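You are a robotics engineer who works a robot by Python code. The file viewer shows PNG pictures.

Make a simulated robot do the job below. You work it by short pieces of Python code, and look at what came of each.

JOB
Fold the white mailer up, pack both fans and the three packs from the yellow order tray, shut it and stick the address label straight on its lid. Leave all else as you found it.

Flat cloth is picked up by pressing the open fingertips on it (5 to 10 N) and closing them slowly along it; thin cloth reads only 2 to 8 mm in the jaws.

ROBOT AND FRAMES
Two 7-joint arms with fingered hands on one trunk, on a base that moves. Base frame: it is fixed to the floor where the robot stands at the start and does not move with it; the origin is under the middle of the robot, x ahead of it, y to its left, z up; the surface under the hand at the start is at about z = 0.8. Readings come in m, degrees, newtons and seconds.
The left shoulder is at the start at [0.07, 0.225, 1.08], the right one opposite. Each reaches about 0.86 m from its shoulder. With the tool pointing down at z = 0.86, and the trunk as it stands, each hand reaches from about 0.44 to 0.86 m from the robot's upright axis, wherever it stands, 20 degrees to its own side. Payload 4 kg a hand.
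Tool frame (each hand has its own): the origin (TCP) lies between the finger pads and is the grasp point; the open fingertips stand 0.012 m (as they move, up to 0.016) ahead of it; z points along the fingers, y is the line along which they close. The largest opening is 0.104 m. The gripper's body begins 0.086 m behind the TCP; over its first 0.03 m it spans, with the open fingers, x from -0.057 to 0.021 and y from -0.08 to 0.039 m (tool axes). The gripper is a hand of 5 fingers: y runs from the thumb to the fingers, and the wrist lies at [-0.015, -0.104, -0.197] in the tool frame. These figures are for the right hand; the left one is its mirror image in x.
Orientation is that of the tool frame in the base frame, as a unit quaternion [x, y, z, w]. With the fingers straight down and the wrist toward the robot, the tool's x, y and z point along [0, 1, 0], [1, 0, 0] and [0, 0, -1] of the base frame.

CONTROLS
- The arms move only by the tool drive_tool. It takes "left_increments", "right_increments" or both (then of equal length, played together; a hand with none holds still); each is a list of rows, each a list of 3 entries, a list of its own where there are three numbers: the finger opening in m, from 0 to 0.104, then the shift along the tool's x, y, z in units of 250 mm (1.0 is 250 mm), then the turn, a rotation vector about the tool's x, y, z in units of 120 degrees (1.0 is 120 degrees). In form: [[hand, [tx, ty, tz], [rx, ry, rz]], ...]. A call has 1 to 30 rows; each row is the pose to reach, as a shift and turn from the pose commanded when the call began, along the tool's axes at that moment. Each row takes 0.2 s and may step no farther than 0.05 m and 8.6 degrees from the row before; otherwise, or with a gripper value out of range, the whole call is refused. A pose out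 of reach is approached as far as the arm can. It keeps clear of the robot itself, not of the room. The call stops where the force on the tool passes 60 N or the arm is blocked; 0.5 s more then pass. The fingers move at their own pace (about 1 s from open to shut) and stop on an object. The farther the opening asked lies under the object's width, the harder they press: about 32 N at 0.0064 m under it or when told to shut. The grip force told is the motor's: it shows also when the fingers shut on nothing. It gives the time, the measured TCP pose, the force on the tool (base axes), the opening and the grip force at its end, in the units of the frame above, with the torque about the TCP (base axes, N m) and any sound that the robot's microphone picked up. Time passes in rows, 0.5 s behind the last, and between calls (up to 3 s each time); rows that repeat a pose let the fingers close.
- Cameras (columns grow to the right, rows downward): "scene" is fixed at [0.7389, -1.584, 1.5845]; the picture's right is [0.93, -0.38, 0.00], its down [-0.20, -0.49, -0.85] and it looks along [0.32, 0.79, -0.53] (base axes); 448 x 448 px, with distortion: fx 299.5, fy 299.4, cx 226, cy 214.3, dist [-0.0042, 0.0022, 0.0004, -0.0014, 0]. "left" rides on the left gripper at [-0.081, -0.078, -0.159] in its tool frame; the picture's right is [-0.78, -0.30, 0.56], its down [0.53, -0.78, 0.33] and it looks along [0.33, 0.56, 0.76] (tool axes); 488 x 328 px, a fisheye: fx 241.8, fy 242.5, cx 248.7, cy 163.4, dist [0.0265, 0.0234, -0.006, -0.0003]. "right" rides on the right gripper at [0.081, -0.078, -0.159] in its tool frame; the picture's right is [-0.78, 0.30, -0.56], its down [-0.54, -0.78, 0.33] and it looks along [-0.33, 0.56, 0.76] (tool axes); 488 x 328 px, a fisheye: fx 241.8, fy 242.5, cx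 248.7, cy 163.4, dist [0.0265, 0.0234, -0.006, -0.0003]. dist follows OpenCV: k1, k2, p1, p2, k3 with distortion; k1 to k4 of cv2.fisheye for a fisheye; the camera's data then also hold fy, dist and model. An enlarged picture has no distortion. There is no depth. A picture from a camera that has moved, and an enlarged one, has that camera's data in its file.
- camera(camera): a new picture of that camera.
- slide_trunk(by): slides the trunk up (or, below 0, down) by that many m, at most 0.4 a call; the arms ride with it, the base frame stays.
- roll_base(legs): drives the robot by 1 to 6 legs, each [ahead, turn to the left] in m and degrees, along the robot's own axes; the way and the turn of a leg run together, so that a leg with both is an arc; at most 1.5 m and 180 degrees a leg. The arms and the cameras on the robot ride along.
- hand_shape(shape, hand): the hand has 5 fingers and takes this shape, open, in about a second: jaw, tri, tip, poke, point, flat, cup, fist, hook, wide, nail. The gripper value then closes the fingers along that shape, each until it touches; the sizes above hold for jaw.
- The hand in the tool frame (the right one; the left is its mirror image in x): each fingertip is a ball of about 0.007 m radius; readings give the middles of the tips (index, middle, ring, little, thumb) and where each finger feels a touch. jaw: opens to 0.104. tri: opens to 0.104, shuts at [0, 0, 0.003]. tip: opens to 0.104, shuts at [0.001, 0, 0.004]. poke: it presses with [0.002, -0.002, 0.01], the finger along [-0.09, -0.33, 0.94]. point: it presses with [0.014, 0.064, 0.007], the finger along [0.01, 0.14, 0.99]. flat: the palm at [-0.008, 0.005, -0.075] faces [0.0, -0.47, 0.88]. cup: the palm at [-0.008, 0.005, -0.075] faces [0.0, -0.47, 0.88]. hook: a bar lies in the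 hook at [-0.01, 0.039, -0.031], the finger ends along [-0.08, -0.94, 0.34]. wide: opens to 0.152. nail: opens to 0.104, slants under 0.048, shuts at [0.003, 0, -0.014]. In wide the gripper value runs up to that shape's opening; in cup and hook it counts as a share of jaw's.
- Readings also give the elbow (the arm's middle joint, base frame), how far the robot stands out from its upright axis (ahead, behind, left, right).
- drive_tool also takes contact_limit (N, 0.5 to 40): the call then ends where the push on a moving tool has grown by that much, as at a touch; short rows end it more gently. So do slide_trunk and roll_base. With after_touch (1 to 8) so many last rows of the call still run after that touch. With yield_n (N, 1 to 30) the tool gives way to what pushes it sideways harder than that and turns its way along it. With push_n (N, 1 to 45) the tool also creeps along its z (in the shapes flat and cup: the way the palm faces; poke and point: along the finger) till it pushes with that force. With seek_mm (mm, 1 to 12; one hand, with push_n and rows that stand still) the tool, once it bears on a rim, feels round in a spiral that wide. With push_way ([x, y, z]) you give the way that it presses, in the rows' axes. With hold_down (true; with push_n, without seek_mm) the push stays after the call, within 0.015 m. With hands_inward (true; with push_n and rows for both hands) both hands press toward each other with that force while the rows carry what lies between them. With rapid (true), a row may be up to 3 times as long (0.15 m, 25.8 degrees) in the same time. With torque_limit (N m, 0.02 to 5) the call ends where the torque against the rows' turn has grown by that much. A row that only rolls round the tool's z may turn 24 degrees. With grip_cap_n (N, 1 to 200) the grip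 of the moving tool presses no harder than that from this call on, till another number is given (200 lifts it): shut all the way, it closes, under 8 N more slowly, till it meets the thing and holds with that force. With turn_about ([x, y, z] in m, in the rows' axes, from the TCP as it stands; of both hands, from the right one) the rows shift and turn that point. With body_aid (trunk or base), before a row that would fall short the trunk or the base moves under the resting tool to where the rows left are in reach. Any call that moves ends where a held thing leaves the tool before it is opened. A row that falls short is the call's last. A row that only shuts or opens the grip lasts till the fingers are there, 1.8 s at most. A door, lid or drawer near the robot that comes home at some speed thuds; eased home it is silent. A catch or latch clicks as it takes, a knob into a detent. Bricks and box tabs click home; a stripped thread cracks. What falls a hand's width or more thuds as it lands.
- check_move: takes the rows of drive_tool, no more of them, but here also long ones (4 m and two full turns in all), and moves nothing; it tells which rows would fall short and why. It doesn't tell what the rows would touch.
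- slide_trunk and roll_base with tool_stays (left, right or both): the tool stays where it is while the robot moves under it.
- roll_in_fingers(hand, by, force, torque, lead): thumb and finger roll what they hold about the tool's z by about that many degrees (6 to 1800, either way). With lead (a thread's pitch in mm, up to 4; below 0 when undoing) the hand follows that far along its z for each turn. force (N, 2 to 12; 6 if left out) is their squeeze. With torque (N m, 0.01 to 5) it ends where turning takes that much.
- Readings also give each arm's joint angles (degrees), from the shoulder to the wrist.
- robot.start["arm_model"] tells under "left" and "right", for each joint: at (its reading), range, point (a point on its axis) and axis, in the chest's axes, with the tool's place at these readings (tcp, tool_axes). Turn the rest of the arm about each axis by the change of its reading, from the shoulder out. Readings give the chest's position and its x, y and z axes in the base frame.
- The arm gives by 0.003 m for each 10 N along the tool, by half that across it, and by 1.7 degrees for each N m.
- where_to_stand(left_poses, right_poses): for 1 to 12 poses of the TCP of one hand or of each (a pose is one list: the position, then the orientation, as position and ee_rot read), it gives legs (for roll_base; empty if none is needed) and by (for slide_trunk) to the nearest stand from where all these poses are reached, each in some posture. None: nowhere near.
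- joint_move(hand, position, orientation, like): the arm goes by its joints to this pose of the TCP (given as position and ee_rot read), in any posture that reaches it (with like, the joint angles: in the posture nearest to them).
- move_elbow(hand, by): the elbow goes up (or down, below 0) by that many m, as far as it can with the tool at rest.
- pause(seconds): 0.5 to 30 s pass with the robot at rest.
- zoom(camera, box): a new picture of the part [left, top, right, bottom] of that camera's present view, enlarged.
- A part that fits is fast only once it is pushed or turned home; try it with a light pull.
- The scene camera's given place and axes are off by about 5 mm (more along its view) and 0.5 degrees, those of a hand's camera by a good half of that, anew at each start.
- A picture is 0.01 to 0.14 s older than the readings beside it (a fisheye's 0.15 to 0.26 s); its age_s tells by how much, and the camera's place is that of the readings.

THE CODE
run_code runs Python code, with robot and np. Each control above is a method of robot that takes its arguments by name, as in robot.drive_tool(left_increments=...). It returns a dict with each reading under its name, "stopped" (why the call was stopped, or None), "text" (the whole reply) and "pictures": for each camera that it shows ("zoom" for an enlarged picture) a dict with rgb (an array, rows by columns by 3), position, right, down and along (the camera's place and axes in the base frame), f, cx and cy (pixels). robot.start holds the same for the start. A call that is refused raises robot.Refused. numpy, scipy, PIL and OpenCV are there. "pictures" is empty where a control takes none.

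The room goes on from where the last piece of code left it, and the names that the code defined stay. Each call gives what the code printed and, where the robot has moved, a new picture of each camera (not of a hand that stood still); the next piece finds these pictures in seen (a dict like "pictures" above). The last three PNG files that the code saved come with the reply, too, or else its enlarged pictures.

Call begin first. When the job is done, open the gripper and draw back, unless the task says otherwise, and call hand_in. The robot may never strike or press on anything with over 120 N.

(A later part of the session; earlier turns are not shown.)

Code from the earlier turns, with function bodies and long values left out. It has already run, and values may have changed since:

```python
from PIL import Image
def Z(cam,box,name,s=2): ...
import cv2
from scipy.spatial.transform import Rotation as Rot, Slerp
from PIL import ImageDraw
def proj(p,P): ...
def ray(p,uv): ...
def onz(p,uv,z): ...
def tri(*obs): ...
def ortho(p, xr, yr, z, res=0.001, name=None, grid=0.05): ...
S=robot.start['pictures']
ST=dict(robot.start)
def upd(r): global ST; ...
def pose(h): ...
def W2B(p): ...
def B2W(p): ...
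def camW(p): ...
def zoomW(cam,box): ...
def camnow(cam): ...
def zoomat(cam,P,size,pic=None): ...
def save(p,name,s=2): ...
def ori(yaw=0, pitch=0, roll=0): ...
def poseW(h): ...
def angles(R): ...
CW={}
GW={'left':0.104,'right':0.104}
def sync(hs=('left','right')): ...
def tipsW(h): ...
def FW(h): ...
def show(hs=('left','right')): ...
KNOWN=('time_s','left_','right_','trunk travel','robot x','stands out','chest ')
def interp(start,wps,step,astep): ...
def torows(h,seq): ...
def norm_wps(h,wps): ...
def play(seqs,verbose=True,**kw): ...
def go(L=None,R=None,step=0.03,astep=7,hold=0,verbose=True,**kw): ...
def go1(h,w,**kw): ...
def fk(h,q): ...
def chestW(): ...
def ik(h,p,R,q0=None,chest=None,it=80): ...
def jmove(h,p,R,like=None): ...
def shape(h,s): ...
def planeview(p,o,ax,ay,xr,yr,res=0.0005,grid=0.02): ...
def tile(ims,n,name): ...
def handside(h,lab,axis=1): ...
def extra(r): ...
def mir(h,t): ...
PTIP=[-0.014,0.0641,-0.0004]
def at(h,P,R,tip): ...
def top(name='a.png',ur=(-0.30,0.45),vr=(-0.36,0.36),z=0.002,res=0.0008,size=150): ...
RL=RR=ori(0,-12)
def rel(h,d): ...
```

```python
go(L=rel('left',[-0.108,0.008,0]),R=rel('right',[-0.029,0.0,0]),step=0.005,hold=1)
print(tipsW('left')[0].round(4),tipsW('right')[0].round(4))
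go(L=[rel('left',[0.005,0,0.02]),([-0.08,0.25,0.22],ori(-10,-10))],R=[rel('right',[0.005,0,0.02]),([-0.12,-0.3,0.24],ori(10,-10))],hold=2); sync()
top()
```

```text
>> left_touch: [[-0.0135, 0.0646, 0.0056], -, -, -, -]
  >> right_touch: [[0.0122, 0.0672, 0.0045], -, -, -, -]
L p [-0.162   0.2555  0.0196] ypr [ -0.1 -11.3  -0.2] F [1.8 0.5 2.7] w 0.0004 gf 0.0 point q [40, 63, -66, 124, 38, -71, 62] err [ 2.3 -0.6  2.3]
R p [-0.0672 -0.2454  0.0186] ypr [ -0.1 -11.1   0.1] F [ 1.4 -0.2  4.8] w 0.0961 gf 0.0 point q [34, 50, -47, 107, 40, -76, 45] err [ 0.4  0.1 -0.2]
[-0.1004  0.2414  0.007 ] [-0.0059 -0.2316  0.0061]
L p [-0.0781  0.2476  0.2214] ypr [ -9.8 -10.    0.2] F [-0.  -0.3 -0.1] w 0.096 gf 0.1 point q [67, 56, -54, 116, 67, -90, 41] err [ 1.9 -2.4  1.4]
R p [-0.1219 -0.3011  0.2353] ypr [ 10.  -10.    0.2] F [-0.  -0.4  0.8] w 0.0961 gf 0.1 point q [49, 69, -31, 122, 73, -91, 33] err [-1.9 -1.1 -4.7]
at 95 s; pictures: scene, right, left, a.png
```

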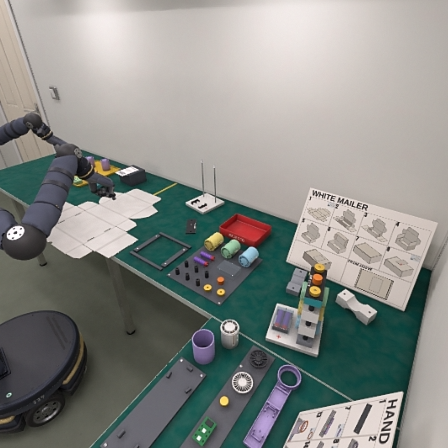

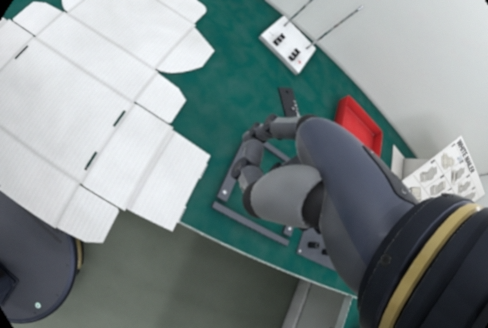

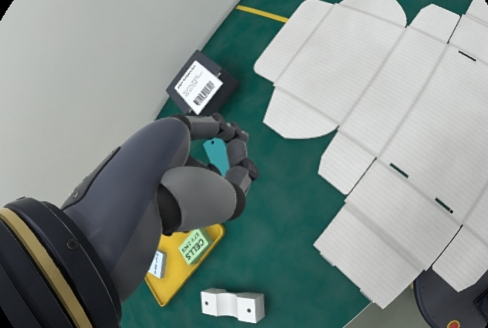

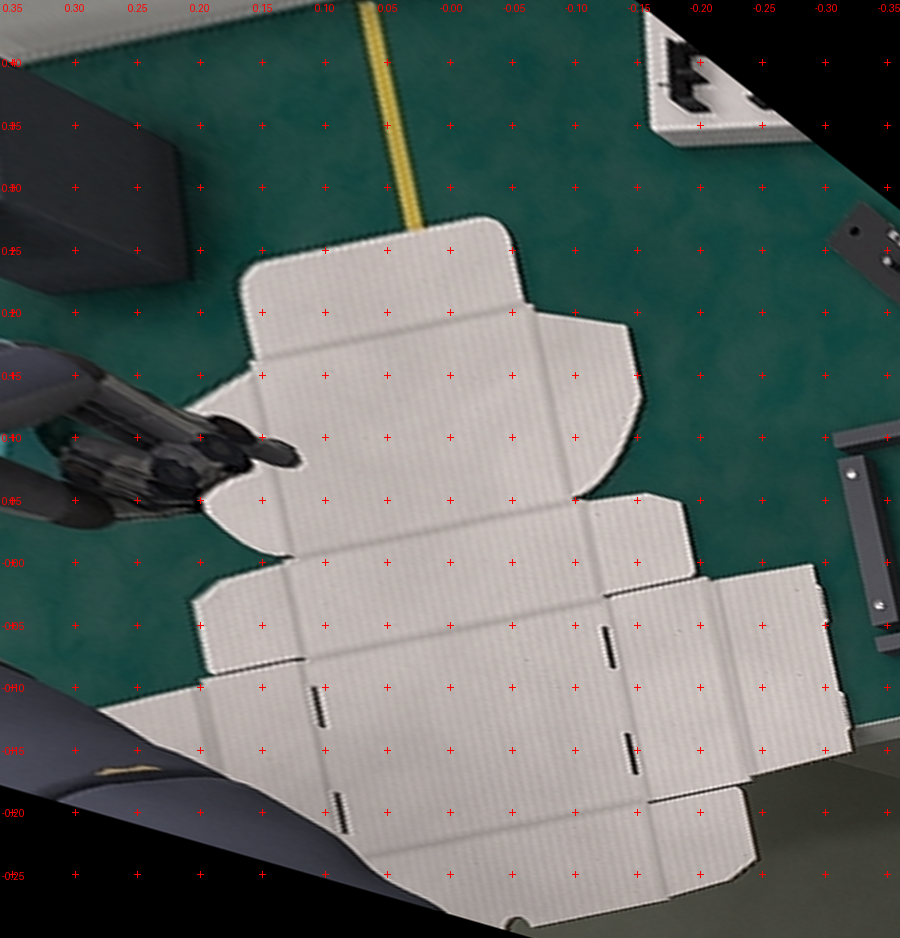

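```python
O=W2B([-0.1338,-0.0195,0]); TH=np.radians(32.0); RW=Rot.from_euler('z',TH); SC=camW(S['scene']); print(O)
def basepose():
    x,y,hd=ST['robot x, y, heading']; p=B2W([x,y,0.8]); return p[0],p[1],hd-np.degrees(TH)
def park(u,v,hd=0):
    x,y,h=basepose(); d=np.array([u-x,v-y]); L=np.linalg.norm(d); a=np.degrees(np.arctan2(d[1],d[0]))
    if abs((a-h+180)%360-180)>90: a+=180; L=-L
    w=lambda t:(t+180)%360-180
    legs=[[0,w(a-h)],[L,0],[0,w(hd-a)]]; print(legs)
    r=upd(robot.roll_base(legs=[[float(a),float(b)] for a,b in legs])); extra(r); sync(); print(basepose())
print(basepose()); park(-0.64,0.0)
go(L=([-0.03,0.22,0.22],ori(-15,-10)),R=([-0.03,-0.22,0.22],ori(15,-10)),hold=2); sync()
pl=camnow('left'); pr=camnow('right')
ortho(pl,(-0.2,0.42),(-0.33,0.33),0.0016,res=0.0007,name='a.png')
ortho(pr,(-0.2,0.42),(-0.33,0.33),0.0016,res=0.0007,name='b.png')
top('c.png',(-0.2,0.42),(-0.33,0.33),res=0.0007)
```

```text
[ 0.56450231 -0.25212286  0.8       ]
(np.float64(-0.43220406517360144), np.float64(0.11373896829132643), np.float64(-10.7))
[[0, np.float64(39.39448759078283)], [np.float64(-0.23688753331138437), 0], [0, np.float64(-28.694487590782842)]]
(np.float64(-0.6369211863625482), np.float64(-0.0019578350012023297), np.float64(0.10000000000000142))
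L p [-0.0313  0.2198  0.2212] ypr [-15.   -9.8   0.2] F [ 0.2 -0.5 -1.1] w 0.096 gf 0.1 point q [72, 42, -56, 91, 64, -87, 26] err [-1.3 -0.2  1.2]
R p [-0.0299 -0.2222  0.2193] ypr [ 14.9 -10.   -0.4] F [-0.5 -0.6  0.3] w 0.0961 gf 0.0 point q [65, 38, -45, 91, 57, -93, 22] err [ 0.1 -2.2 -0.7]
at 103 s; pictures: scene, right, left, a.png, b.png, c.png
```

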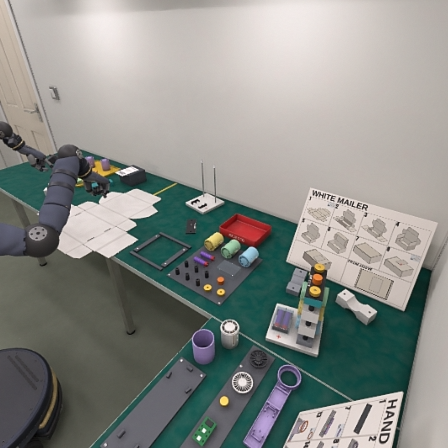

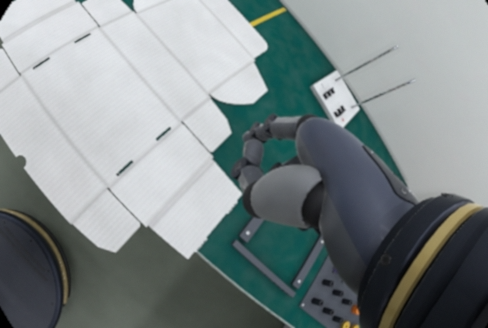

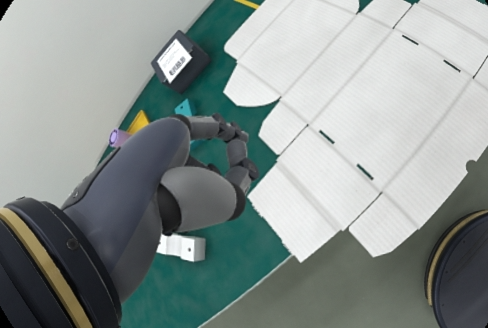

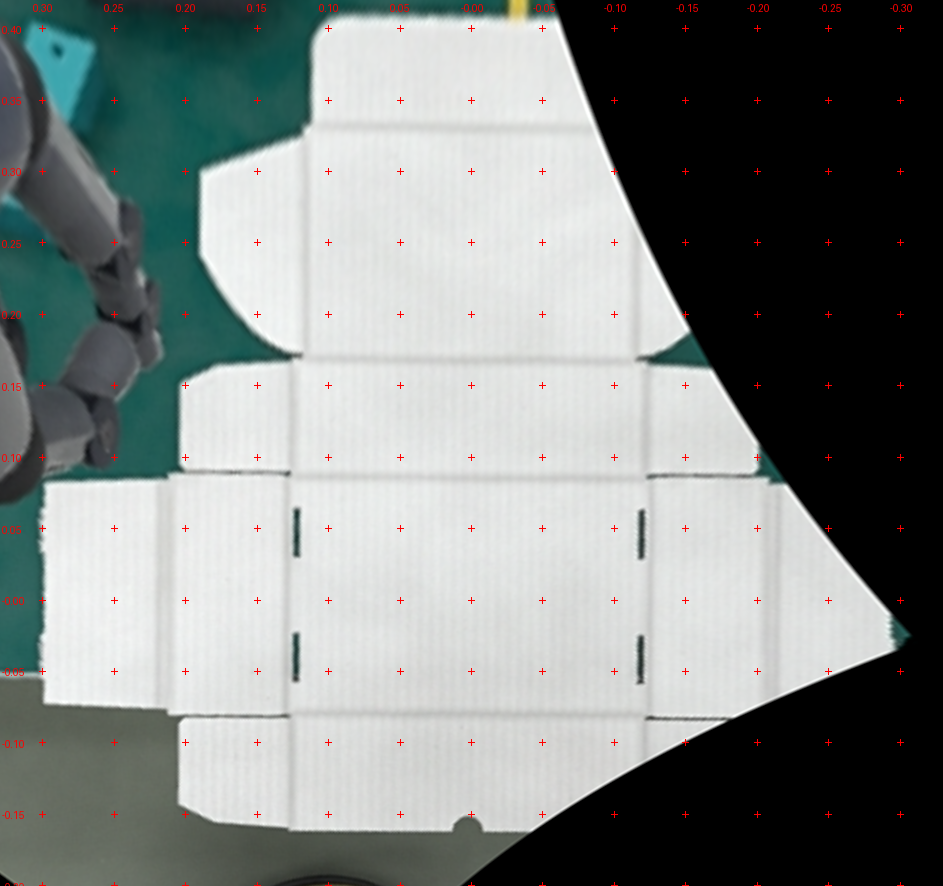

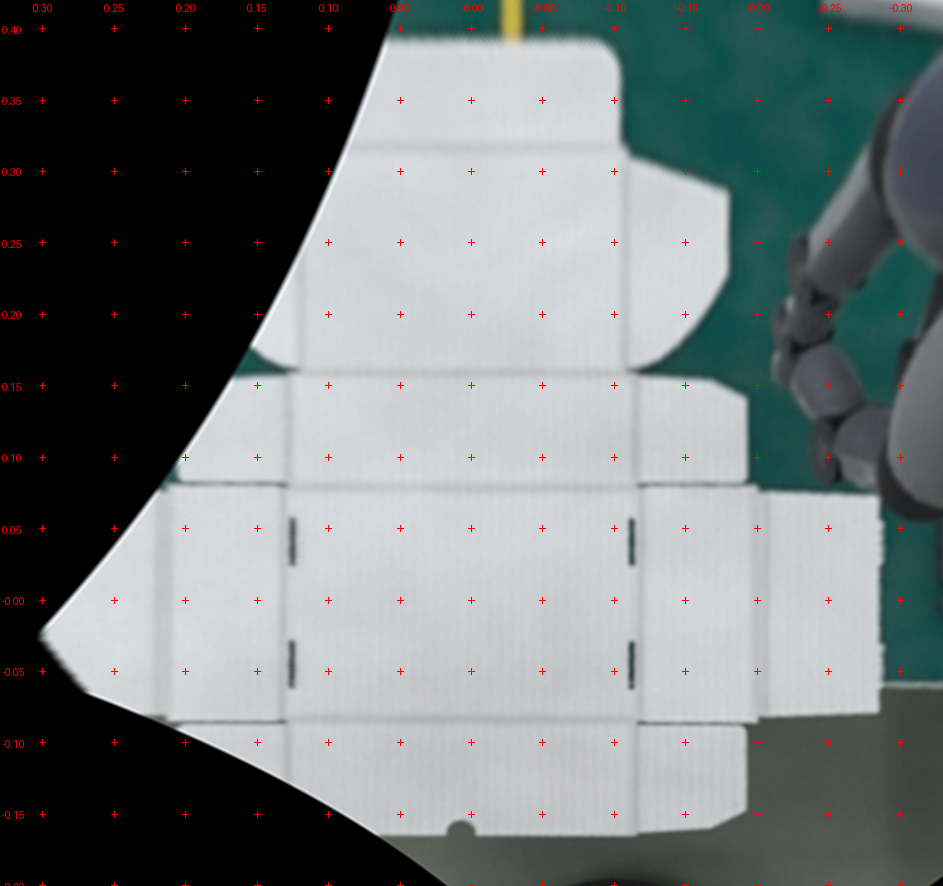

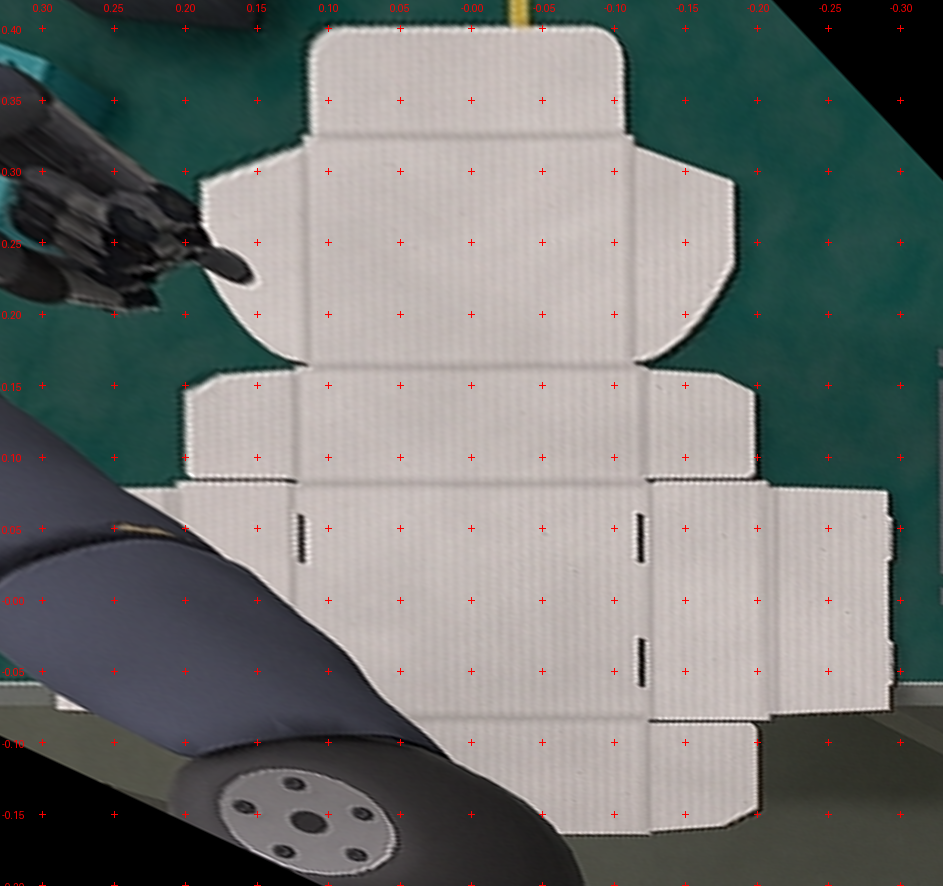

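```python
SL=np.array([[0.0435,0.1195,0.001],[-0.0435,0.1195,0.001],[0.0435,-0.1195,0.001],[-0.0435,-0.1195,0.001]])
def findslot(p,c,res=0.0004):
    ur=(c[0]-0.03,c[0]+0.03); vr=(c[1]-0.014,c[1]+0.014)
    uv=proj(p,[[ur[0],vr[0],0],[ur[1],vr[1],0],[ur[0],vr[1],0],[ur[1],vr[0],0]]); H,Wd=p['rgb'].shape[:2]
    if (uv<2).any() or (uv[:,0]>Wd-3).any() or (uv[:,1]>H-3).any(): return None
    g=np.array(ortho(p,ur,vr,0.001,res=res,grid=0)).astype(float)[:,:,0]
    bg=np.median(g); d=np.clip(bg-g-0.22*bg,0,None); m=(d>0).astype(np.uint8)
    n,lab,st,cen=cv2.connectedComponentsWithStats(m); best=None
    for i in range(1,n):
        x,y,w,h,a=st[i]
        if 0.026<h*res<0.042 and w*res<0.009: best=i
    if best is None: return None
    wgt=d*(lab==best); yy,xx=np.indices(g.shape)
    P=np.array([ur[1]-(wgt*yy).sum()/wgt.sum()*res,vr[1]-(wgt*xx).sum()/wgt.sum()*res,0.001])
    return proj(p,P)[0]
CAL={'left':[],'right':[]}
def collect(h):
    pic=camnow(h); ob=[findslot(pic,c) for c in SL]; CAL[h].append((pic,poseW(h),ob)); print(h,[o is not None for o in ob])
for h,s in(('left',1),('right',-1)):
    collect(h)
    for P,y,pi,ro in[([0.0,0.16,0.12],-5,-10,0),([0.03,0.13,0.06],0,-15,0),([0.06,0.10,0.10],-35,-15,0),([0.08,0.06,0.07],-70,-10,0),([0.0,0.08,0.16],-20,-30,-15),([-0.03,0.14,0.10],25,-10,0),([0.02,0.1,0.08],0,-35,-10)]:
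        go1(h,(np.array(P)*[1,s,1],ori(s*y,pi,s*ro)),hold=3,verbose=False); collect(h)
    go1(h,([-0.03,s*0.25,0.2],ori(-15*s,-10)),hold=2); sync()
```

```text
left [True, True, True, True]
left [True, True, True, False]
left [True, True, False, False]
left [True, True, True, True]
left [True, True, True, True]
left [False, True, True, True]
left [True, True, False, False]
left [False, True, True, True]
L p [-0.0644  0.2377  0.2147] ypr [ -5.2 -11.4   1. ] F [ 0.   0.2 -1. ] w 0.096 gf 0.1 point q [64, 43, -46, 100, 57, -97, 35] err [-34.4 -12.3  14.7]
right [True, True, True, True]
right [True, False, True, True]
right [True, False, True, True]
right [True, True, True, True]
right [True, True, True, True]
right [True, True, False, True]
right [False, False, True, True]
right [True, True, False, True]
R p [-0.0534 -0.2409  0.209 ] ypr [  8.8 -10.7  -0.1] F [ 0.1 -0.6  0.1] w 0.0961 gf 0.0 point q [62, 43, -44, 98, 57, -94, 29] err [-23.4   9.1   9. ]
at 133 s; pictures: scene, right, left
```

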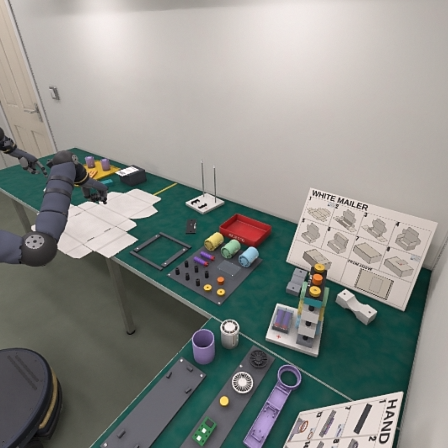

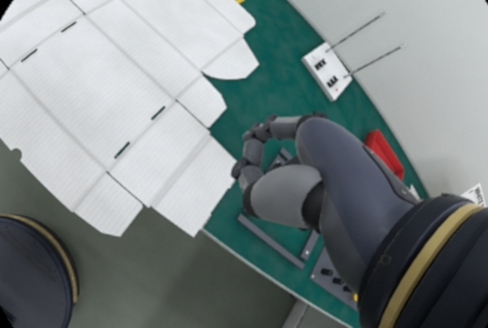

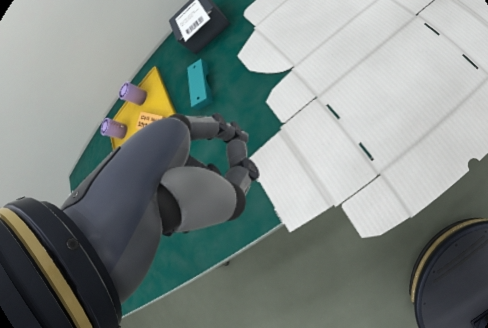

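```python
class Halt(Exception): pass
def play(seqs,verbose=True,ok_stop=False,**kw):
    n=max(len(s) for s in seqs.values())
    for h in seqs: seqs[h]=seqs[h]+[seqs[h][-1]]*(n-len(seqs[h]))
    for i in range(0,n,30):
        a={h+'_increments':torows(h,s[i:i+30]) for h,s in seqs.items()}
        r=upd(robot.drive_tool(**a,**kw))
        for h,s in seqs.items():
            e=s[i:i+30][-1]; CW[h]=(e[0],e[1]); GW[h]=e[2]
        ex=[l for l in r['text'].split('\n') if 'joints allow' not in l and not l.startswith(KNOWN)]
        for l in ex: print('  >>',l)
        if verbose:
            for h in seqs:
                if ST.get(h+'_touch') is not None and (h+'_touch') in r: print('  touch',h,r[h+'_touch'])
        short=any('short' in l or 'reach' in l for l in ex)
        if r['stopped'] or 'push_n' in kw or 'yield_n' in kw or short:
            if short or (r['stopped'] and 'contact_limit' not in kw and not ok_stop): show(list(seqs)); sync(list(seqs)); raise Halt('stopped/short')
            sync(list(seqs))
        if r['stopped']: break
    if verbose: show(list(seqs))
    return r
from scipy.optimize import least_squares
def corr(pic,x):
    M=np.array([pic['right'],pic['down'],pic['along']]).T; q=dict(pic)
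    q['position']=pic['position']+M@x[:3]; M2=M@Rot.from_rotvec(x[3:6]).as_matrix()
    q['right'],q['down'],q['along']=M2.T; return q
def slots(x):
    P=np.array([[x[3],x[4]],[-x[3],x[4]],[x[3],-x[4]],[-x[3],-x[4]]]); c,s=np.cos(x[2]),np.sin(x[2])
    return np.c_[P@np.array([[c,s],[-s,c]])+x[:2],np.full(4,0.001)]
def res(x):
    out=[]; P=slots(x[12:])
    for k,h in enumerate(('left','right')):
        for pic,_,ob in CAL[h]:
            q=corr(pic,x[6*k:6*k+6])
            for i,o in enumerate(ob):
                if o is not None: out+=list(proj(q,P[i])[0]-o)
        out+=list(x[6*k:6*k+3]/0.004*0.7)+list(x[6*k+3:6*k+6]/0.007*0.7)
    return np.array(out)
x0=np.r_[np.zeros(12),0,0,0,0.0435,0.1195]; sol=least_squares(res,x0,loss='soft_l1')
print(np.std(res(x0)),np.std(sol.fun)); X=sol.x
print(X[:3]*1000,np.degrees(X[3:6]),X[6:9]*1000,np.degrees(X[9:12]),X[12:])
for h in CAL:
    for pic,(p,R),ob in CAL[h]: print(h,p.round(3),angles(R))
```

```text
2.5127381212133773 0.5404812208945822
[2.12772502 1.97657073 2.19977486] [-0.20475739 -0.06307583  0.00283968] [ 4.84252424  0.09688131 -2.04173183] [-0.46627402  0.00746825 -0.06482086] [ 0.0005626   0.00483591 -0.00405697  0.04302711  0.12000344]
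left [-0.031  0.22   0.221] [-15.   -9.8   0.2]
left [0.001 0.16  0.119] [ -5.1 -10.4  -0.1]
left [0.032 0.128 0.061] [  0.1 -15.2  -0.1]
left [0.061 0.099 0.099] [-35.1 -15.3  -0.3]
left [0.075 0.072 0.077] [-60.2 -11.5  -0.7]
left [-0.007  0.076  0.17 ] [ -9.6 -31.6 -14.3]
left [-0.047  0.129  0.111] [ 34.9 -10.5   1.4]
left [0.008 0.099 0.089] [  9.9 -36.2  -8.9]
right [-0.029 -0.221  0.22 ] [ 14.9 -10.   -0.4]
right [-0.002 -0.157  0.119] [  5.2 -10.2   0.1]
right [ 0.029 -0.127  0.06 ] [ -0.1 -15.1   0.3]
right [ 0.059 -0.098  0.101] [ 35.2 -15.2   0.2]
right [ 0.074 -0.065  0.077] [ 64.2 -10.7   0.1]
right [-0.005 -0.076  0.168] [ 13.7 -31.   14.7]
right [-0.044 -0.133  0.107] [-31.1 -10.   -0.8]
right [ 0.01  -0.1    0.088] [ -6.2 -35.8   9.4]
at 133 s; pictures: none, as the robot has not moved
```

```python
CC={'left':X[:6].copy(),'right':X[6:12].copy()}
O=W2B([0.0006,0.0048,0]); 
_camW=camW
def fixcam(cam,p):
    q=_camW(p)
    if cam in CC: return corr(q,CC[cam])
    q['position']=q['position']+np.array([0.0005,0.004,0]); return q
def zoomW(cam,box): return fixcam(cam,robot.zoom(camera=cam,box=[int(round(b)) for b in box])['pictures']['zoom'])
def camnow(cam): return fixcam(cam,robot.camera(camera=cam)['pictures'][cam])
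SC=fixcam('scene',S['scene']); sync()
# ---- mailer model (angles in deg, 0 = flat, + = folded inward)
A=dict(front=0,back=0,lid=0,tuck=0,flL=0,flR=0,blL=0,blR=0,dL=0,dR=0,sL=0,sR=0,s1L=0,s1R=0,s2L=0,s2R=0,u=0,v=0,yaw=0)
def Th(axis,pt,ang):
    Rm=Rot.from_rotvec(np.array(axis,float)*np.radians(ang)).as_matrix(); T=np.eye(4); T[:3,:3]=Rm; pt=np.array([pt[0],pt[1],0.0008]); T[:3,3]=pt-Rm@pt; return T
HU,HV,HW=0.0817,0.126,0.0812
def panels(a):
    B=Th([0,0,1],[0,0],a['yaw']); B[:2,3]+=[a['u'],a['v']]; P={}
    def add(n,T,pts): P[n]=(np.c_[np.array(pts),np.full(len(pts),0.0008),np.ones(len(pts))]@T.T)[:,:3]
    add('floor',B,[[-HU,-HV],[HU,-HV],[HU,HV],[-HU,HV]])
    F=B@Th([0,1,0],[-HU,0],a['front']); add('front',F,[[-HU,-.123],[-HU,.123],[-HU-HW,.123],[-HU-HW,-.123]])
    K=B@Th([0,-1,0],[HU,0],a['back']); u1=HU+HW; add('back',K,[[HU,-.123],[HU,.123],[u1,.123],[u1,-.123]])
    Ld=K@Th([0,-1,0],[u1,0],a['lid']); u2=u1+0.160; add('lid',Ld,[[u1,-.115],[u1,.115],[u2,.115],[u2,-.115]])
    Tk=Ld@Th([0,-1,0],[u2,0],a['tuck']); add('tuck',Tk,[[u2,-.111],[u2,.111],[u2+.06,.111],[u2+.072,.106],[u2+.077,.094],[u2+.077,-.094],[u2+.072,-.106],[u2+.06,-.111]])
    for n,s in(('L',1),('R',-1)):
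        e=np.array([[.0035,.123],[.0035,.201],[.063,.201],[.075,.177],[.079,.123]])
        add('fl'+n,F@Th([s,0,0],[0,s*.123],a['fl'+n]),np.c_[-HU-e[:,0],s*e[:,1]])
        add('bl'+n,K@Th([s,0,0],[0,s*.123],a['bl'+n]),np.c_[HU+e[:,0],s*e[:,1]])
        d=np.array([[.002,.115],[.008,.135],[.022,.154],[.045,.173],[.070,.188],[.129,.188],[.154,.115]])
        add('d'+n,Ld@Th([s,0,0],[0,s*.115],a['d'+n]),np.c_[u1+d[:,0],s*d[:,1]])
        T0=B@Th([s,0,0],[0,s*HV],a['s'+n]); add('s'+n,T0,[[-.0835,s*HV],[.0835,s*HV],[.0835,s*.207],[-.0835,s*.207]])
        T1=T0@Th([s,0,0],[0,s*.207],a['s1'+n]); add('sp'+n,T1,[[-.08,s*.207],[.08,s*.207],[.08,s*.214],[-.08,s*.214]])
        T2=T1@Th([s,0,0],[0,s*.214],a['s2'+n]); add('in'+n,T2,[[-.08,s*.214],[.08,s*.214],[.077,s*.293],[-.077,s*.293]])
    return P
def overlay(p,name,a=None,s=2,only=None,pts=None):
    im=Image.fromarray(p['rgb']); im=im.resize((int(im.width*s),int(im.height*s)),Image.LANCZOS); D=ImageDraw.Draw(im)
    for n,P in panels(a or A).items():
        if only is not None and n not in only: continue
        for i in range(len(P)):
            seg=np.linspace(P[i],P[(i+1)%len(P)],8)
            if (((seg-p['position'])@p['along'])<0.02).any(): continue
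            uv=(proj(p,seg)+0.5)*s-0.5; D.line([tuple(x) for x in uv],fill=(255,0,0),width=1)
    if pts is not None:
        for c in (proj(p,pts)+0.5)*s-0.5: D.ellipse([c[0]-3,c[1]-3,c[0]+3,c[1]+3],outline=(0,255,255))
    if name: im.save(name)
    return im
# ---- hand model (left hand, mm)
def handmodel(shape,w=0.104):
    C=[]
    def cap(n,a,b,r):
        a=np.array(a,float);b=np.array(b,float);k=max(2,int(np.linalg.norm(b-a)/(r*0.7))+1)
        for t in np.linspace(0,1,k): C.append((n,(a+(b-a)*t)/1000,r/1000))
    def chain(n,pts,rs):
        for i in range(len(pts)-1): cap(n+str(i),pts[i],pts[i+1],rs[i])
    M=[(-12,30,-80),(10,34,-78),(30,30,-80),(47,22,-83)]
    for m,x in zip(M,(-8,8,24,40)): cap('palm',(x,-50,-118),(m[0],m[1]-6,m[2]-3),14)
    cap('flange',(15,-72,-153),(15,-80,-165),41); cap('wrist',(15,-90,-180),(15,-104,-197),45)
    cap('cam',(-81,-78,-159),(-88,-92,-178),22); cap('cam',(-81,-85,-168),(-20,-85,-168),10)
    curl=lambda i,dx=0:chain('curl%d_'%i,[M[i],(M[i][0],28+dx-3*(i-1),-33-2*(i-1)),(M[i][0]-3,0+dx,-33-4*(i-1)),(M[i][0]-4,-8+dx,-53-4*(i-1))],[9,9,7])
    TB=(-8,-30,-97)
    if shape in('jaw','tri','tip'):
        f=np.clip(w/0.104,0,1); L=lambda a,b:np.array(a)*(1-f)+np.array(b)*f
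        chain('index',[M[0],L((-9,18,-34),(-9,44,-36)),L((-7,11,-10),(-7,53,-12)),L((-6,7,4),(-6,59,3))],[9,8,7])
        if shape=='tip': curl(1)
        else: chain('middle',[M[1],L((10,33,-30),(10,63,-41)),L((11,18,-7),(11,66,-12)),L((11,7,4),(11,59,4))],[9,8,7])
        if shape=='jaw':
            chain('ring',[M[2],L((29,27,-33),(29,55,-41)),L((28,16,-10),(28,62,-15)),L((27,8,0),(28,60,0))],[9,8,7])
            chain('little',[M[3],L((45,18,-44),(45,42,-50)),L((43,13,-26),(43,52,-32)),L((42,10,-12),(43,57,-19))],[9,8,7])
        else: curl(2);curl(3)
        chain('thumb',[TB,L((-6,-27,-48),(-6,-43,-50)),L((-2,-16,-17),(-2,-54,-18)),L((0,-8,3),(0,-60,2))],[14,9,8])
    elif shape=='point':
        chain('index',[M[0],(-13,52,-41),(-14,60,-17),(-14,63,0)],[9,8,7]); [curl(i) for i in(1,2,3)]
        chain('thumb',[TB,(-20,-10,-57),(-22,16,-35),(-18,34,-27)],[14,9,8])
    elif shape=='poke':
        chain('index',[M[0],(-6,19,-33),(-3,12,-10),(-1,7,5)],[9,8,7]); [curl(i,6) for i in(1,2,3)]
        chain('thumb',[TB,(-12,-39,-50),(-14,-14,-28),(-10,1,-39)],[14,9,8])
    elif shape=='flat':
        for n,m,t in zip(('index','middle','ring','little'),M,[(-11,96,-23),(10,104,-17),(33,93,-19),(58,66,-28)]):
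            mid=(np.array(m)+np.array(t))/2+[0,2,-2]; chain(n,[m,mid,t],[9,7.5])
        chain('thumb',[TB,(-30,4,-74),(-40,35,-58),(-44,56,-49)],[14,9,8])
    return [c[0] for c in C],np.array([c[1] for c in C]),np.array([c[2] for c in C])
_HM={}
def spheres(h,p,R,shape=None,w=None):
    shape=shape or ST[h+'_shape']; w=GW[h] if w is None else w; k=(shape,round(w,3))
    if k not in _HM: _HM[k]=handmodel(shape,w)
    n,c,r=_HM[k]; return n,np.array(p)+R.apply(c*([1,1,1] if h=='left' else[-1,1,1])),r
def polydist(P,X):
    n=np.cross(P[1]-P[0],P[2]-P[1]); n/=np.linalg.norm(n); d=(X-P[0])@n; inside=np.ones(len(X),bool); dm=np.full(len(X),9.)
    for i in range(len(P)):
        a,b=P[i],P[(i+1)%len(P)]; e=b-a; inside&=(np.cross(e,X-a)@n>=0)
        t=np.clip((X-a)@e/(e@e),0,1); dm=np.minimum(dm,np.linalg.norm(X-a-t[:,None]*e,axis=1))
    return np.where(inside,np.abs(d),dm)
EDGE=-0.058
def clear(h,p,R,shape=None,w=None,a=None,lim=0.012,other=None):
    n,c,r=spheres(h,p,R,shape,w); out={}
    for k,P in panels(a or A).items():
        d=polydist(P,c)-r-0.0008; i=d.argmin()
        if d[i]<lim: out[k]=(n[i],round(d[i]*1000))
    d=np.where(c[:,0]>EDGE,c[:,2],np.hypot(c[:,0]-EDGE,np.maximum(c[:,2],0)))-r; i=d.argmin()
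    if d[i]<lim: out['table']=(n[i],round(d[i]*1000))
    if other is not None:
        n2,c2,r2=other; d=np.linalg.norm(c[:,None]-c2[None],axis=2)-r[:,None]-r2[None]; i,j=np.unravel_index(d.argmin(),d.shape)
        if d[i,j]<0.03: out['other']=(n[i],n2[j],round(d[i,j]*1000))
    return out
def reach(h,wps,chest=None,q=None):
    q=ST[h+'_joint angles'] if q is None else q; out=[]
    for x in wps:
        q,e=ik(h,x[0],x[1],q,chest); out.append((np.round(q).astype(int).tolist(),round(e,3)))
    return out
pl=camnow('left'); pr=camnow('right'); z=zoomat('scene',[0.1,0,0],150,SC)
overlay(pl,'a.png'); overlay(pr,'b.png'); overlay(z,'c.png')
```

```text
at 133 s; pictures: a.png, b.png, c.png
```

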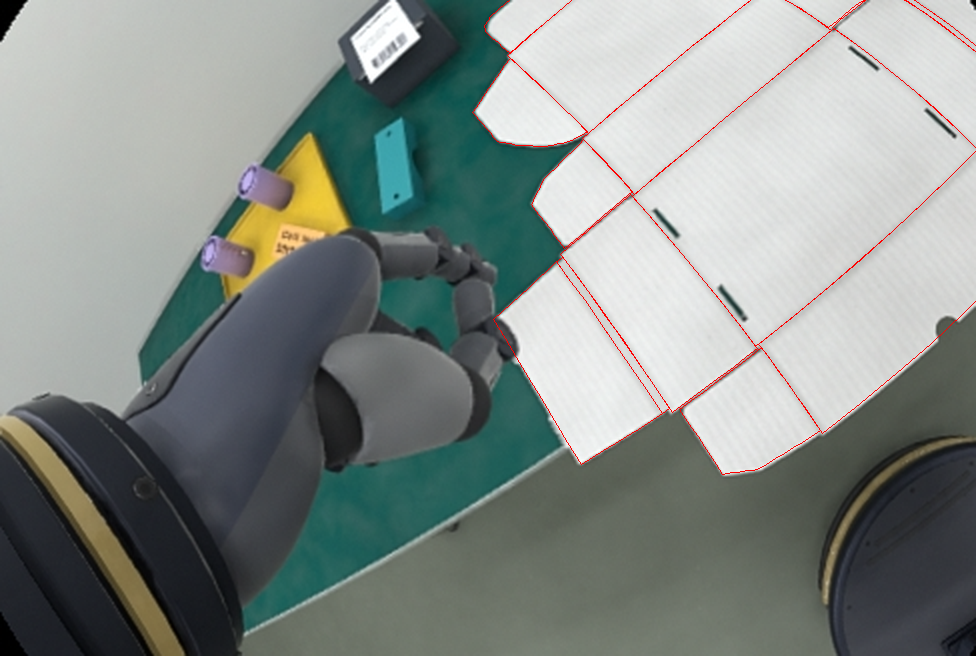

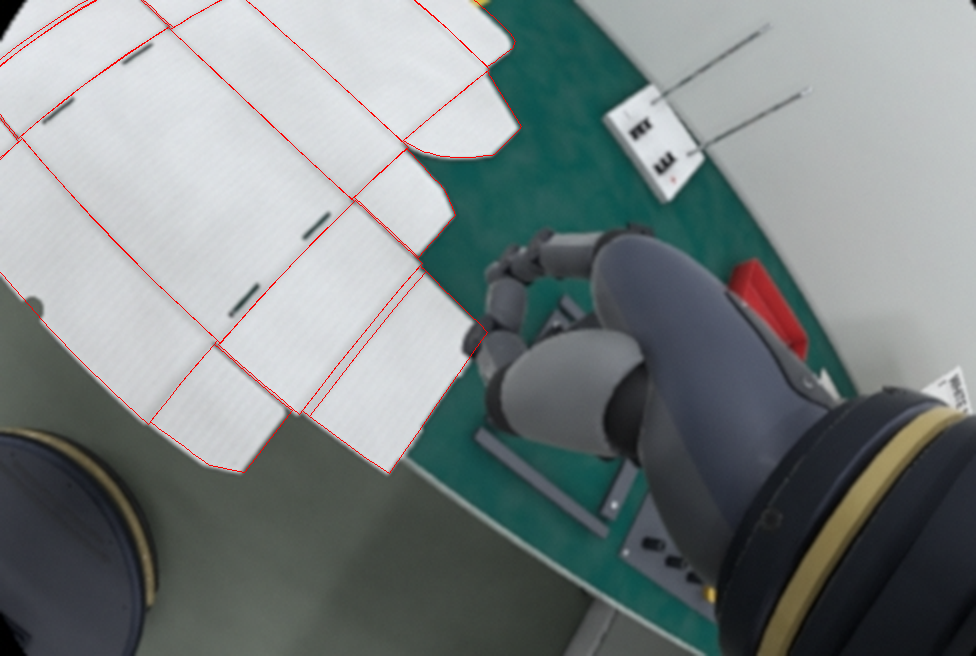

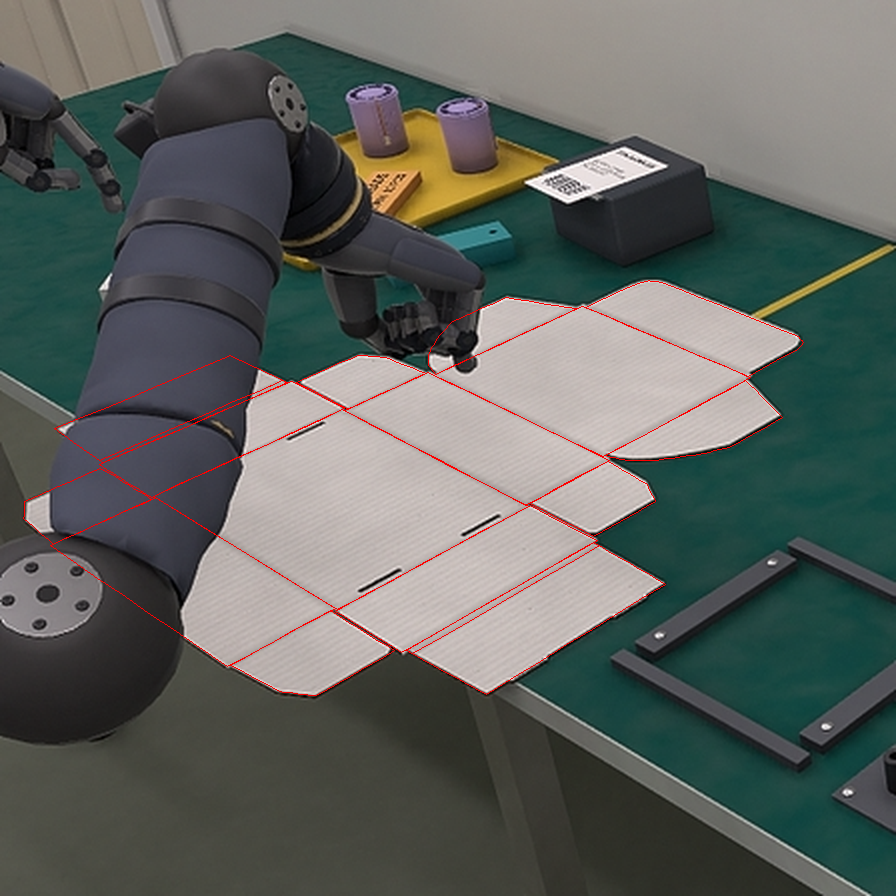

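```python
def sd(a): return np.sin(np.radians(a))
def cd(a): return np.cos(np.radians(a))
def frontpt(th,r,v,off=0.0085): return np.array([-HU-r*cd(th)-off*sd(th),v,0.0008+r*sd(th)-off*cd(th)])
HL=([0.015,0.04,0.013],ori(-35,1.5))
print(reach('left',[HL]))
oth=spheres('left',*HL,'jaw',0.04)
for th,pit in[(-15,45),(0,45),(30,42),(60,35),(90,25),(110,20),(130,15)]:
    P,R=at('right',frontpt(th,0.062,-0.06),ori(25,pit),PTIP); a=dict(A,front=max(th,0))
    print(th,reach('right',[(P,R)]),clear('right',P,R,'point',a=a,other=oth),clear('left',*HL,'jaw',0.04,a=a))
```

```text
[([53, 18, -59, 71, 46, -54, 8], 0.0)]
-15 [([-17, 12, -17, 99, -54, 6, 59], 0.0)] {'front': ('index1', 0)} {'floor': ('thumb2', 0), 'table': ('thumb2', 2)}
0 [([-18, 16, -20, 103, -54, 2, 62], 0.0)] {'front': ('index1', -8), 'flR': ('curl3_0', 5)} {'floor': ('thumb2', 0), 'table': ('thumb2', 2)}
30 [([-11, 29, -32, 112, -43, -14, 63], 0.0)] {'front': ('index1', -2)} {'floor': ('thumb2', 0), 'table': ('thumb2', 2)}
60 [([2, 39, -43, 118, -22, -31, 56], 0.0)] {'front': ('index2', 2)} {'floor': ('thumb2', 0), 'table': ('thumb2', 2)}
90 [([18, 42, -50, 120, 0, -46, 47], 0.0)] {'front': ('index2', 1)} {'floor': ('thumb2', 0), 'table': ('thumb2', 2)}
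110 [([26, 41, -52, 117, 11, -50, 42], 0.0)] {'front': ('index2', 1)} {'floor': ('thumb2', 0), 'table': ('thumb2', 2)}
130 [([31, 39, -53, 112, 19, -54, 38], 0.0)] {'front': ('index2', 1)} {'floor': ('thumb2', 0), 'front': ('thumb0', -2), 'table': ('thumb2', 2)}
at 133 s; pictures: none, as the robot has not moved
```

```python
def trunk(by):
    r=upd(robot.slide_trunk(by=by)); extra(r); sync(); print('chest z',ST['chest position'][2])
def fresh(h):
    if np.linalg.norm(FW(h))<1.8: sync(h)
trunk(-0.07)
shape('left','jaw'); sync()
go(L=[([0.028,0.04,0.08],ori(-35,1.5),0.03)],R=[([-0.2,-0.15,0.14],ori(25,10))],hold=2); sync()
go(L=([0.028,0.04,0.02],ori(-35,1.5)),step=0.015,hold=1); sync('left')
go(L=([0.028,0.04,0.013],),step=0.003,hold=1)
go(L=(None,),hold=6,push_n=12,hold_down=True)
print(tipsW('left').round(4))
wp=[at('right',[-0.19,-0.06,0.03],ori(25,35),PTIP),at('right',[-0.19,-0.06,-0.035],ori(25,42),PTIP),at('right',[-0.15,-0.06,-0.035],ori(25,42),PTIP)]
print(reach('right',wp))
go(R=wp[:2],hold=1); sync('right'); go(R=wp[2],step=0.015,hold=1); print(tipsW('right').round(4))
```

```text
chest z 1.1232
L p [0.029  0.0418 0.0809] ypr [-35.2   1.4   0.1] F [0.9 0.1 0.6] w 0.0287 gf 0.0 jaw q [64, 18, -54, 76, 52, -70, 9] err [1.  1.8 0.9]
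R p [-0.2001 -0.1491  0.1382] ypr [25.1  9.9 -0.4] F [ 0.9  0.3 -0.9] w 0.0961 gf 0.1 point q [44, 54, -41, 142, 46, -82, 44] err [-0.1  0.9 -1.8]
L p [0.0289 0.0382 0.0194] ypr [-35.2   1.4   0.1] F [-0.4 -0.3  0.6] w 0.0287 gf 0.1 jaw q [58, 18, -55, 73, 48, -63, 8] err [ 0.9 -1.8 -0.6]
  touch left [None, None, None, None, [-0.0039, -0.0254, 0.0115]]
L p [0.0264 0.0393 0.0156] ypr [-35.2   1.4   0.1] F [-0.6 -0.1  4.8] w 0.0301 gf 0.1 jaw q [58, 18, -55, 73, 48, -63, 8] err [-1.6 -0.7  2.6]
  touch left [None, None, None, None, [-0.0025, -0.0256, 0.0115]]
L p [0.0264 0.0387 0.0159] ypr [-34.8   1.4   0.1] F [ 0.3  0.3 12.7] w 0.0291 gf 0.0 jaw q [58, 17, -55, 73, 48, -63, 8] err [0. 0. 0.]
[[0.041  0.0213 0.0127]
 [0.0508 0.035  0.0123]
 [0.0617 0.0483 0.0163]
 [0.0709 0.0596 0.0284]
 [0.009  0.053  0.0125]]
[([-2, 47, -48, 135, -29, -42, 62], 0.0), ([-16, 36, -38, 118, -60, -21, 80], 0.0), ([-7, 36, -40, 114, -53, -22, 78], 0.0)]
  >> right hand out of reach, approached as far as the arm can: row 2 (row 2: joint 4 at its end (1 is at the shoulder); short by 0.022 m and 4.0 degrees)
R p [-0.2053 -0.1397  0.1095] ypr [25.2 14.9 -0.1] F [ 0.  -0.5 -0.2] w 0.0961 gf 0.1 point q [35, 55, -43, 144, 34, -74, 46] err [ 21.7 -47.  187.7]
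Traceback (most recent call last):
  File "code24", line 15, in <module>
    go(R=wp[:2],hold=1); sync('right'); go(R=wp[2],step=0.015,hold=1); print(tipsW('right').round(4))
    ~~^^^^^^^^^^^^^^^^^
  File "code8", line 67, in go
    return play(seqs,verbose,**kw)
  File "code21", line 18, in play
    if short or (r['stopped'] and 'contact_limit' not in kw and not ok_stop): show(list(seqs)); sync(list(seqs)); raise Halt('stopped/short')
                                                                                                                  ^^^^^^^^^^^^^^^^^^^^^^^^^^^
Halt: stopped/short
at 143 s; pictures: scene, right, left
```

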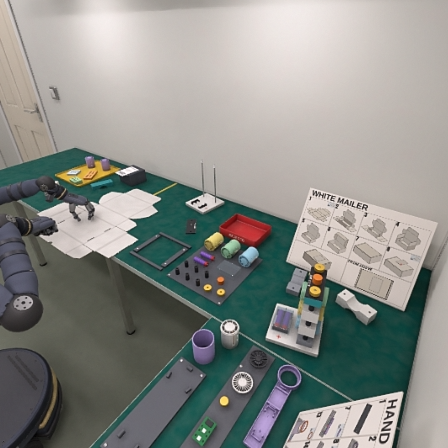

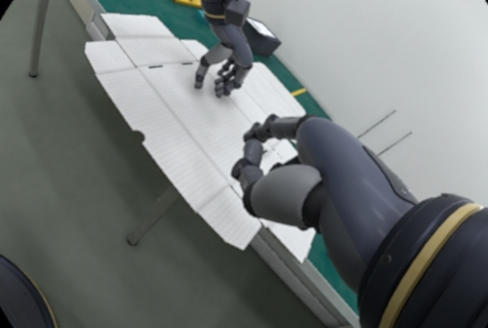

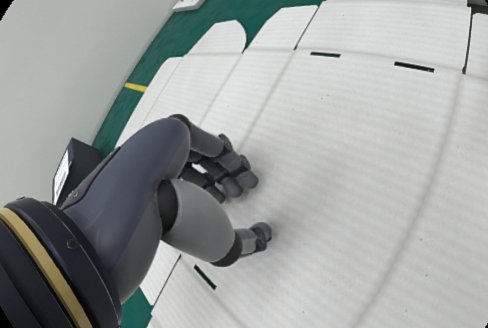

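```python
def go(L=None,R=None,step=0.03,astep=7,hold=0,verbose=True,check=True,**kw):
    seqs={}
    for h,w in(('left',L),('right',R)):
        if w is None: continue
        s=interp(CW[h]+(GW[h],),norm_wps(h,w),step,astep); seqs[h]=s+[s[-1]]*hold
        if check:
            sub=s[::max(1,len(s)//15)]+[s[-1]]
            for x,(q,e) in zip(sub,reach(h,sub)):
                if e>0.002: raise Halt('IK %s %s %s %s %s'%(h,x[0].round(3),angles(x[1]),q,e))
    return play(seqs,verbose,**kw)
go(R=[at('right',[-0.185,-0.09,0.03],ori(25,12),PTIP),at('right',[-0.19,-0.06,-0.035],ori(25,25),PTIP),at('right',[-0.185,-0.06,-0.035],ori(25,42),PTIP)],hold=1); sync('right')
go(R=wp[2],step=0.015,hold=1); print(tipsW('right').round(4))
def frontarc(ths,r=0.062,v=-0.06): return [at('right',frontpt(t,r,v),ori(25,np.interp(t,[0,60,90,130],[42,35,25,15])),PTIP) for t in ths]
go(R=frontarc([-10,0,10,20,30]),step=0.006,hold=3)
z=zoomat('scene',[-0.05,0,0.03],110,SC); overlay(z,'a.png',dict(A,front=30))
```

```text
R p [-0.2202 -0.096  -0.0781] ypr [25.3 41.9 -0. ] F [ 0.9 -0.2 -0.5] w 0.0961 gf 0.0 point q [-14, 37, -39, 118, -59, -22, 81] err [ 1.8 -3.3  0.1]
R p [-0.1873 -0.0919 -0.0768] ypr [24.4 42.  -0.2] F [-0.4 -0.2 -0.2] w 0.0961 gf 0.1 point q [-7, 36, -41, 115, -53, -23, 78] err [-0.3  0.8  1.4]
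[[-0.1508 -0.0603 -0.0351]
 [-0.2232 -0.1194 -0.0387]
 [-0.223  -0.1345 -0.0377]
 [-0.22   -0.1469 -0.0333]
 [-0.1908 -0.0743 -0.0357]]
  touch right [[0.0113, 0.0649, -0.0249], None, None, None, None]
R p [-0.1787 -0.0921 -0.0171] ypr [24.5 38.6 -0.3] F [-1.   0.5 -4.3] w 0.0 gf 0.1 point q [5, 44, -49, 126, -31, -37, 66] err [ 0.3  1.7 -1.3]
at 150 s; pictures: scene, right, a.png
```

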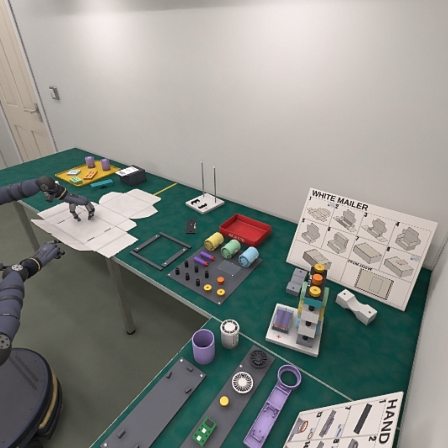

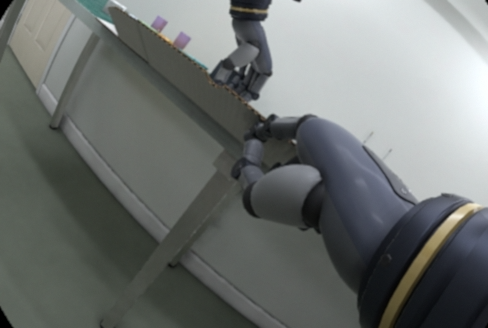

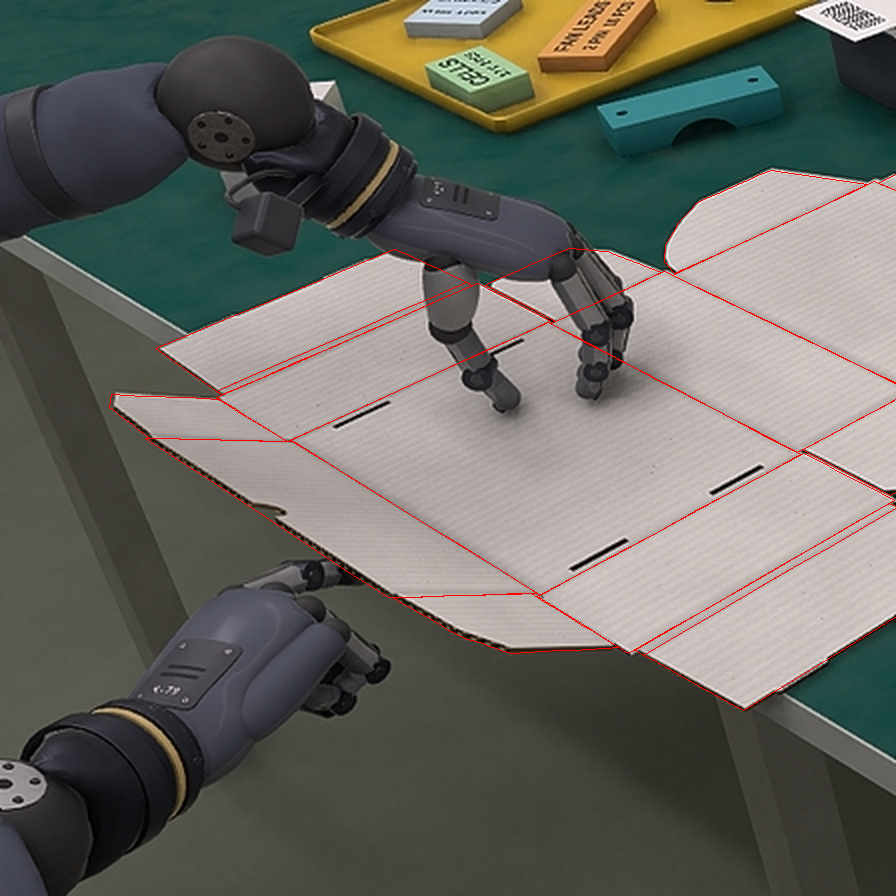

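```python
go(L=(None,),hold=6,push_n=20,hold_down=True)
for seg in([40,50,60],[70,80,90,100]):
    go(R=frontarc(seg,r=0.066),step=0.007,hold=3); print(tipsW('right')[0].round(4))
z=zoomat('scene',[-0.05,0,0.03],110,SC); overlay(z,'a.png',dict(A,front=100))
go(R=frontarc([90,80,70,60,50,40],r=0.066),step=0.01,hold=3)
z=zoomat('scene',[-0.05,0,0.03],110,SC); overlay(z,'b.png',dict(A,front=70))
```

```text
touch left [None, None, None, None, [-0.0023, -0.0268, 0.0122]]
L p [0.0271 0.0372 0.0161] ypr [-34.8   1.3   0.2] F [-1.   2.6 21. ] w 0.0308 gf 0.2 jaw q [58, 17, -55, 72, 48, -63, 8] err [0. 0. 0.]
  touch right [[0.0102, 0.0702, -0.0036], None, None, None, None]
R p [-0.1671 -0.0927  0.0159] ypr [24.9 34.7 -0.4] F [-3.4  0.4 -4.1] w 0.096 gf 0.1 point q [15, 47, -52, 130, -15, -45, 59] err [-3.6  2.1 -0.7]
[-0.1254 -0.0591  0.0518]
  touch right [[0.011, 0.0715, 0.0039], None, None, None, None]
R p [-0.1275 -0.0948  0.0452] ypr [25.  22.8 -0.2] F [-2.7  1.1  0.1] w 0.0 gf 0.2 point q [35, 45, -55, 126, 14, -58, 48] err [-1.3  2.8  2.8]
[-0.0796 -0.057   0.0716]
R p [-0.1787 -0.0926 -0.0009] ypr [24.8 37.2 -0.4] F [ 0.8 -0.2 -0.1] w 0.0 gf 0.1 point q [8, 46, -50, 128, -25, -40, 64] err [-0.9  1.6  1.6]
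at 161 s; pictures: scene, right, a.png, b.png
```

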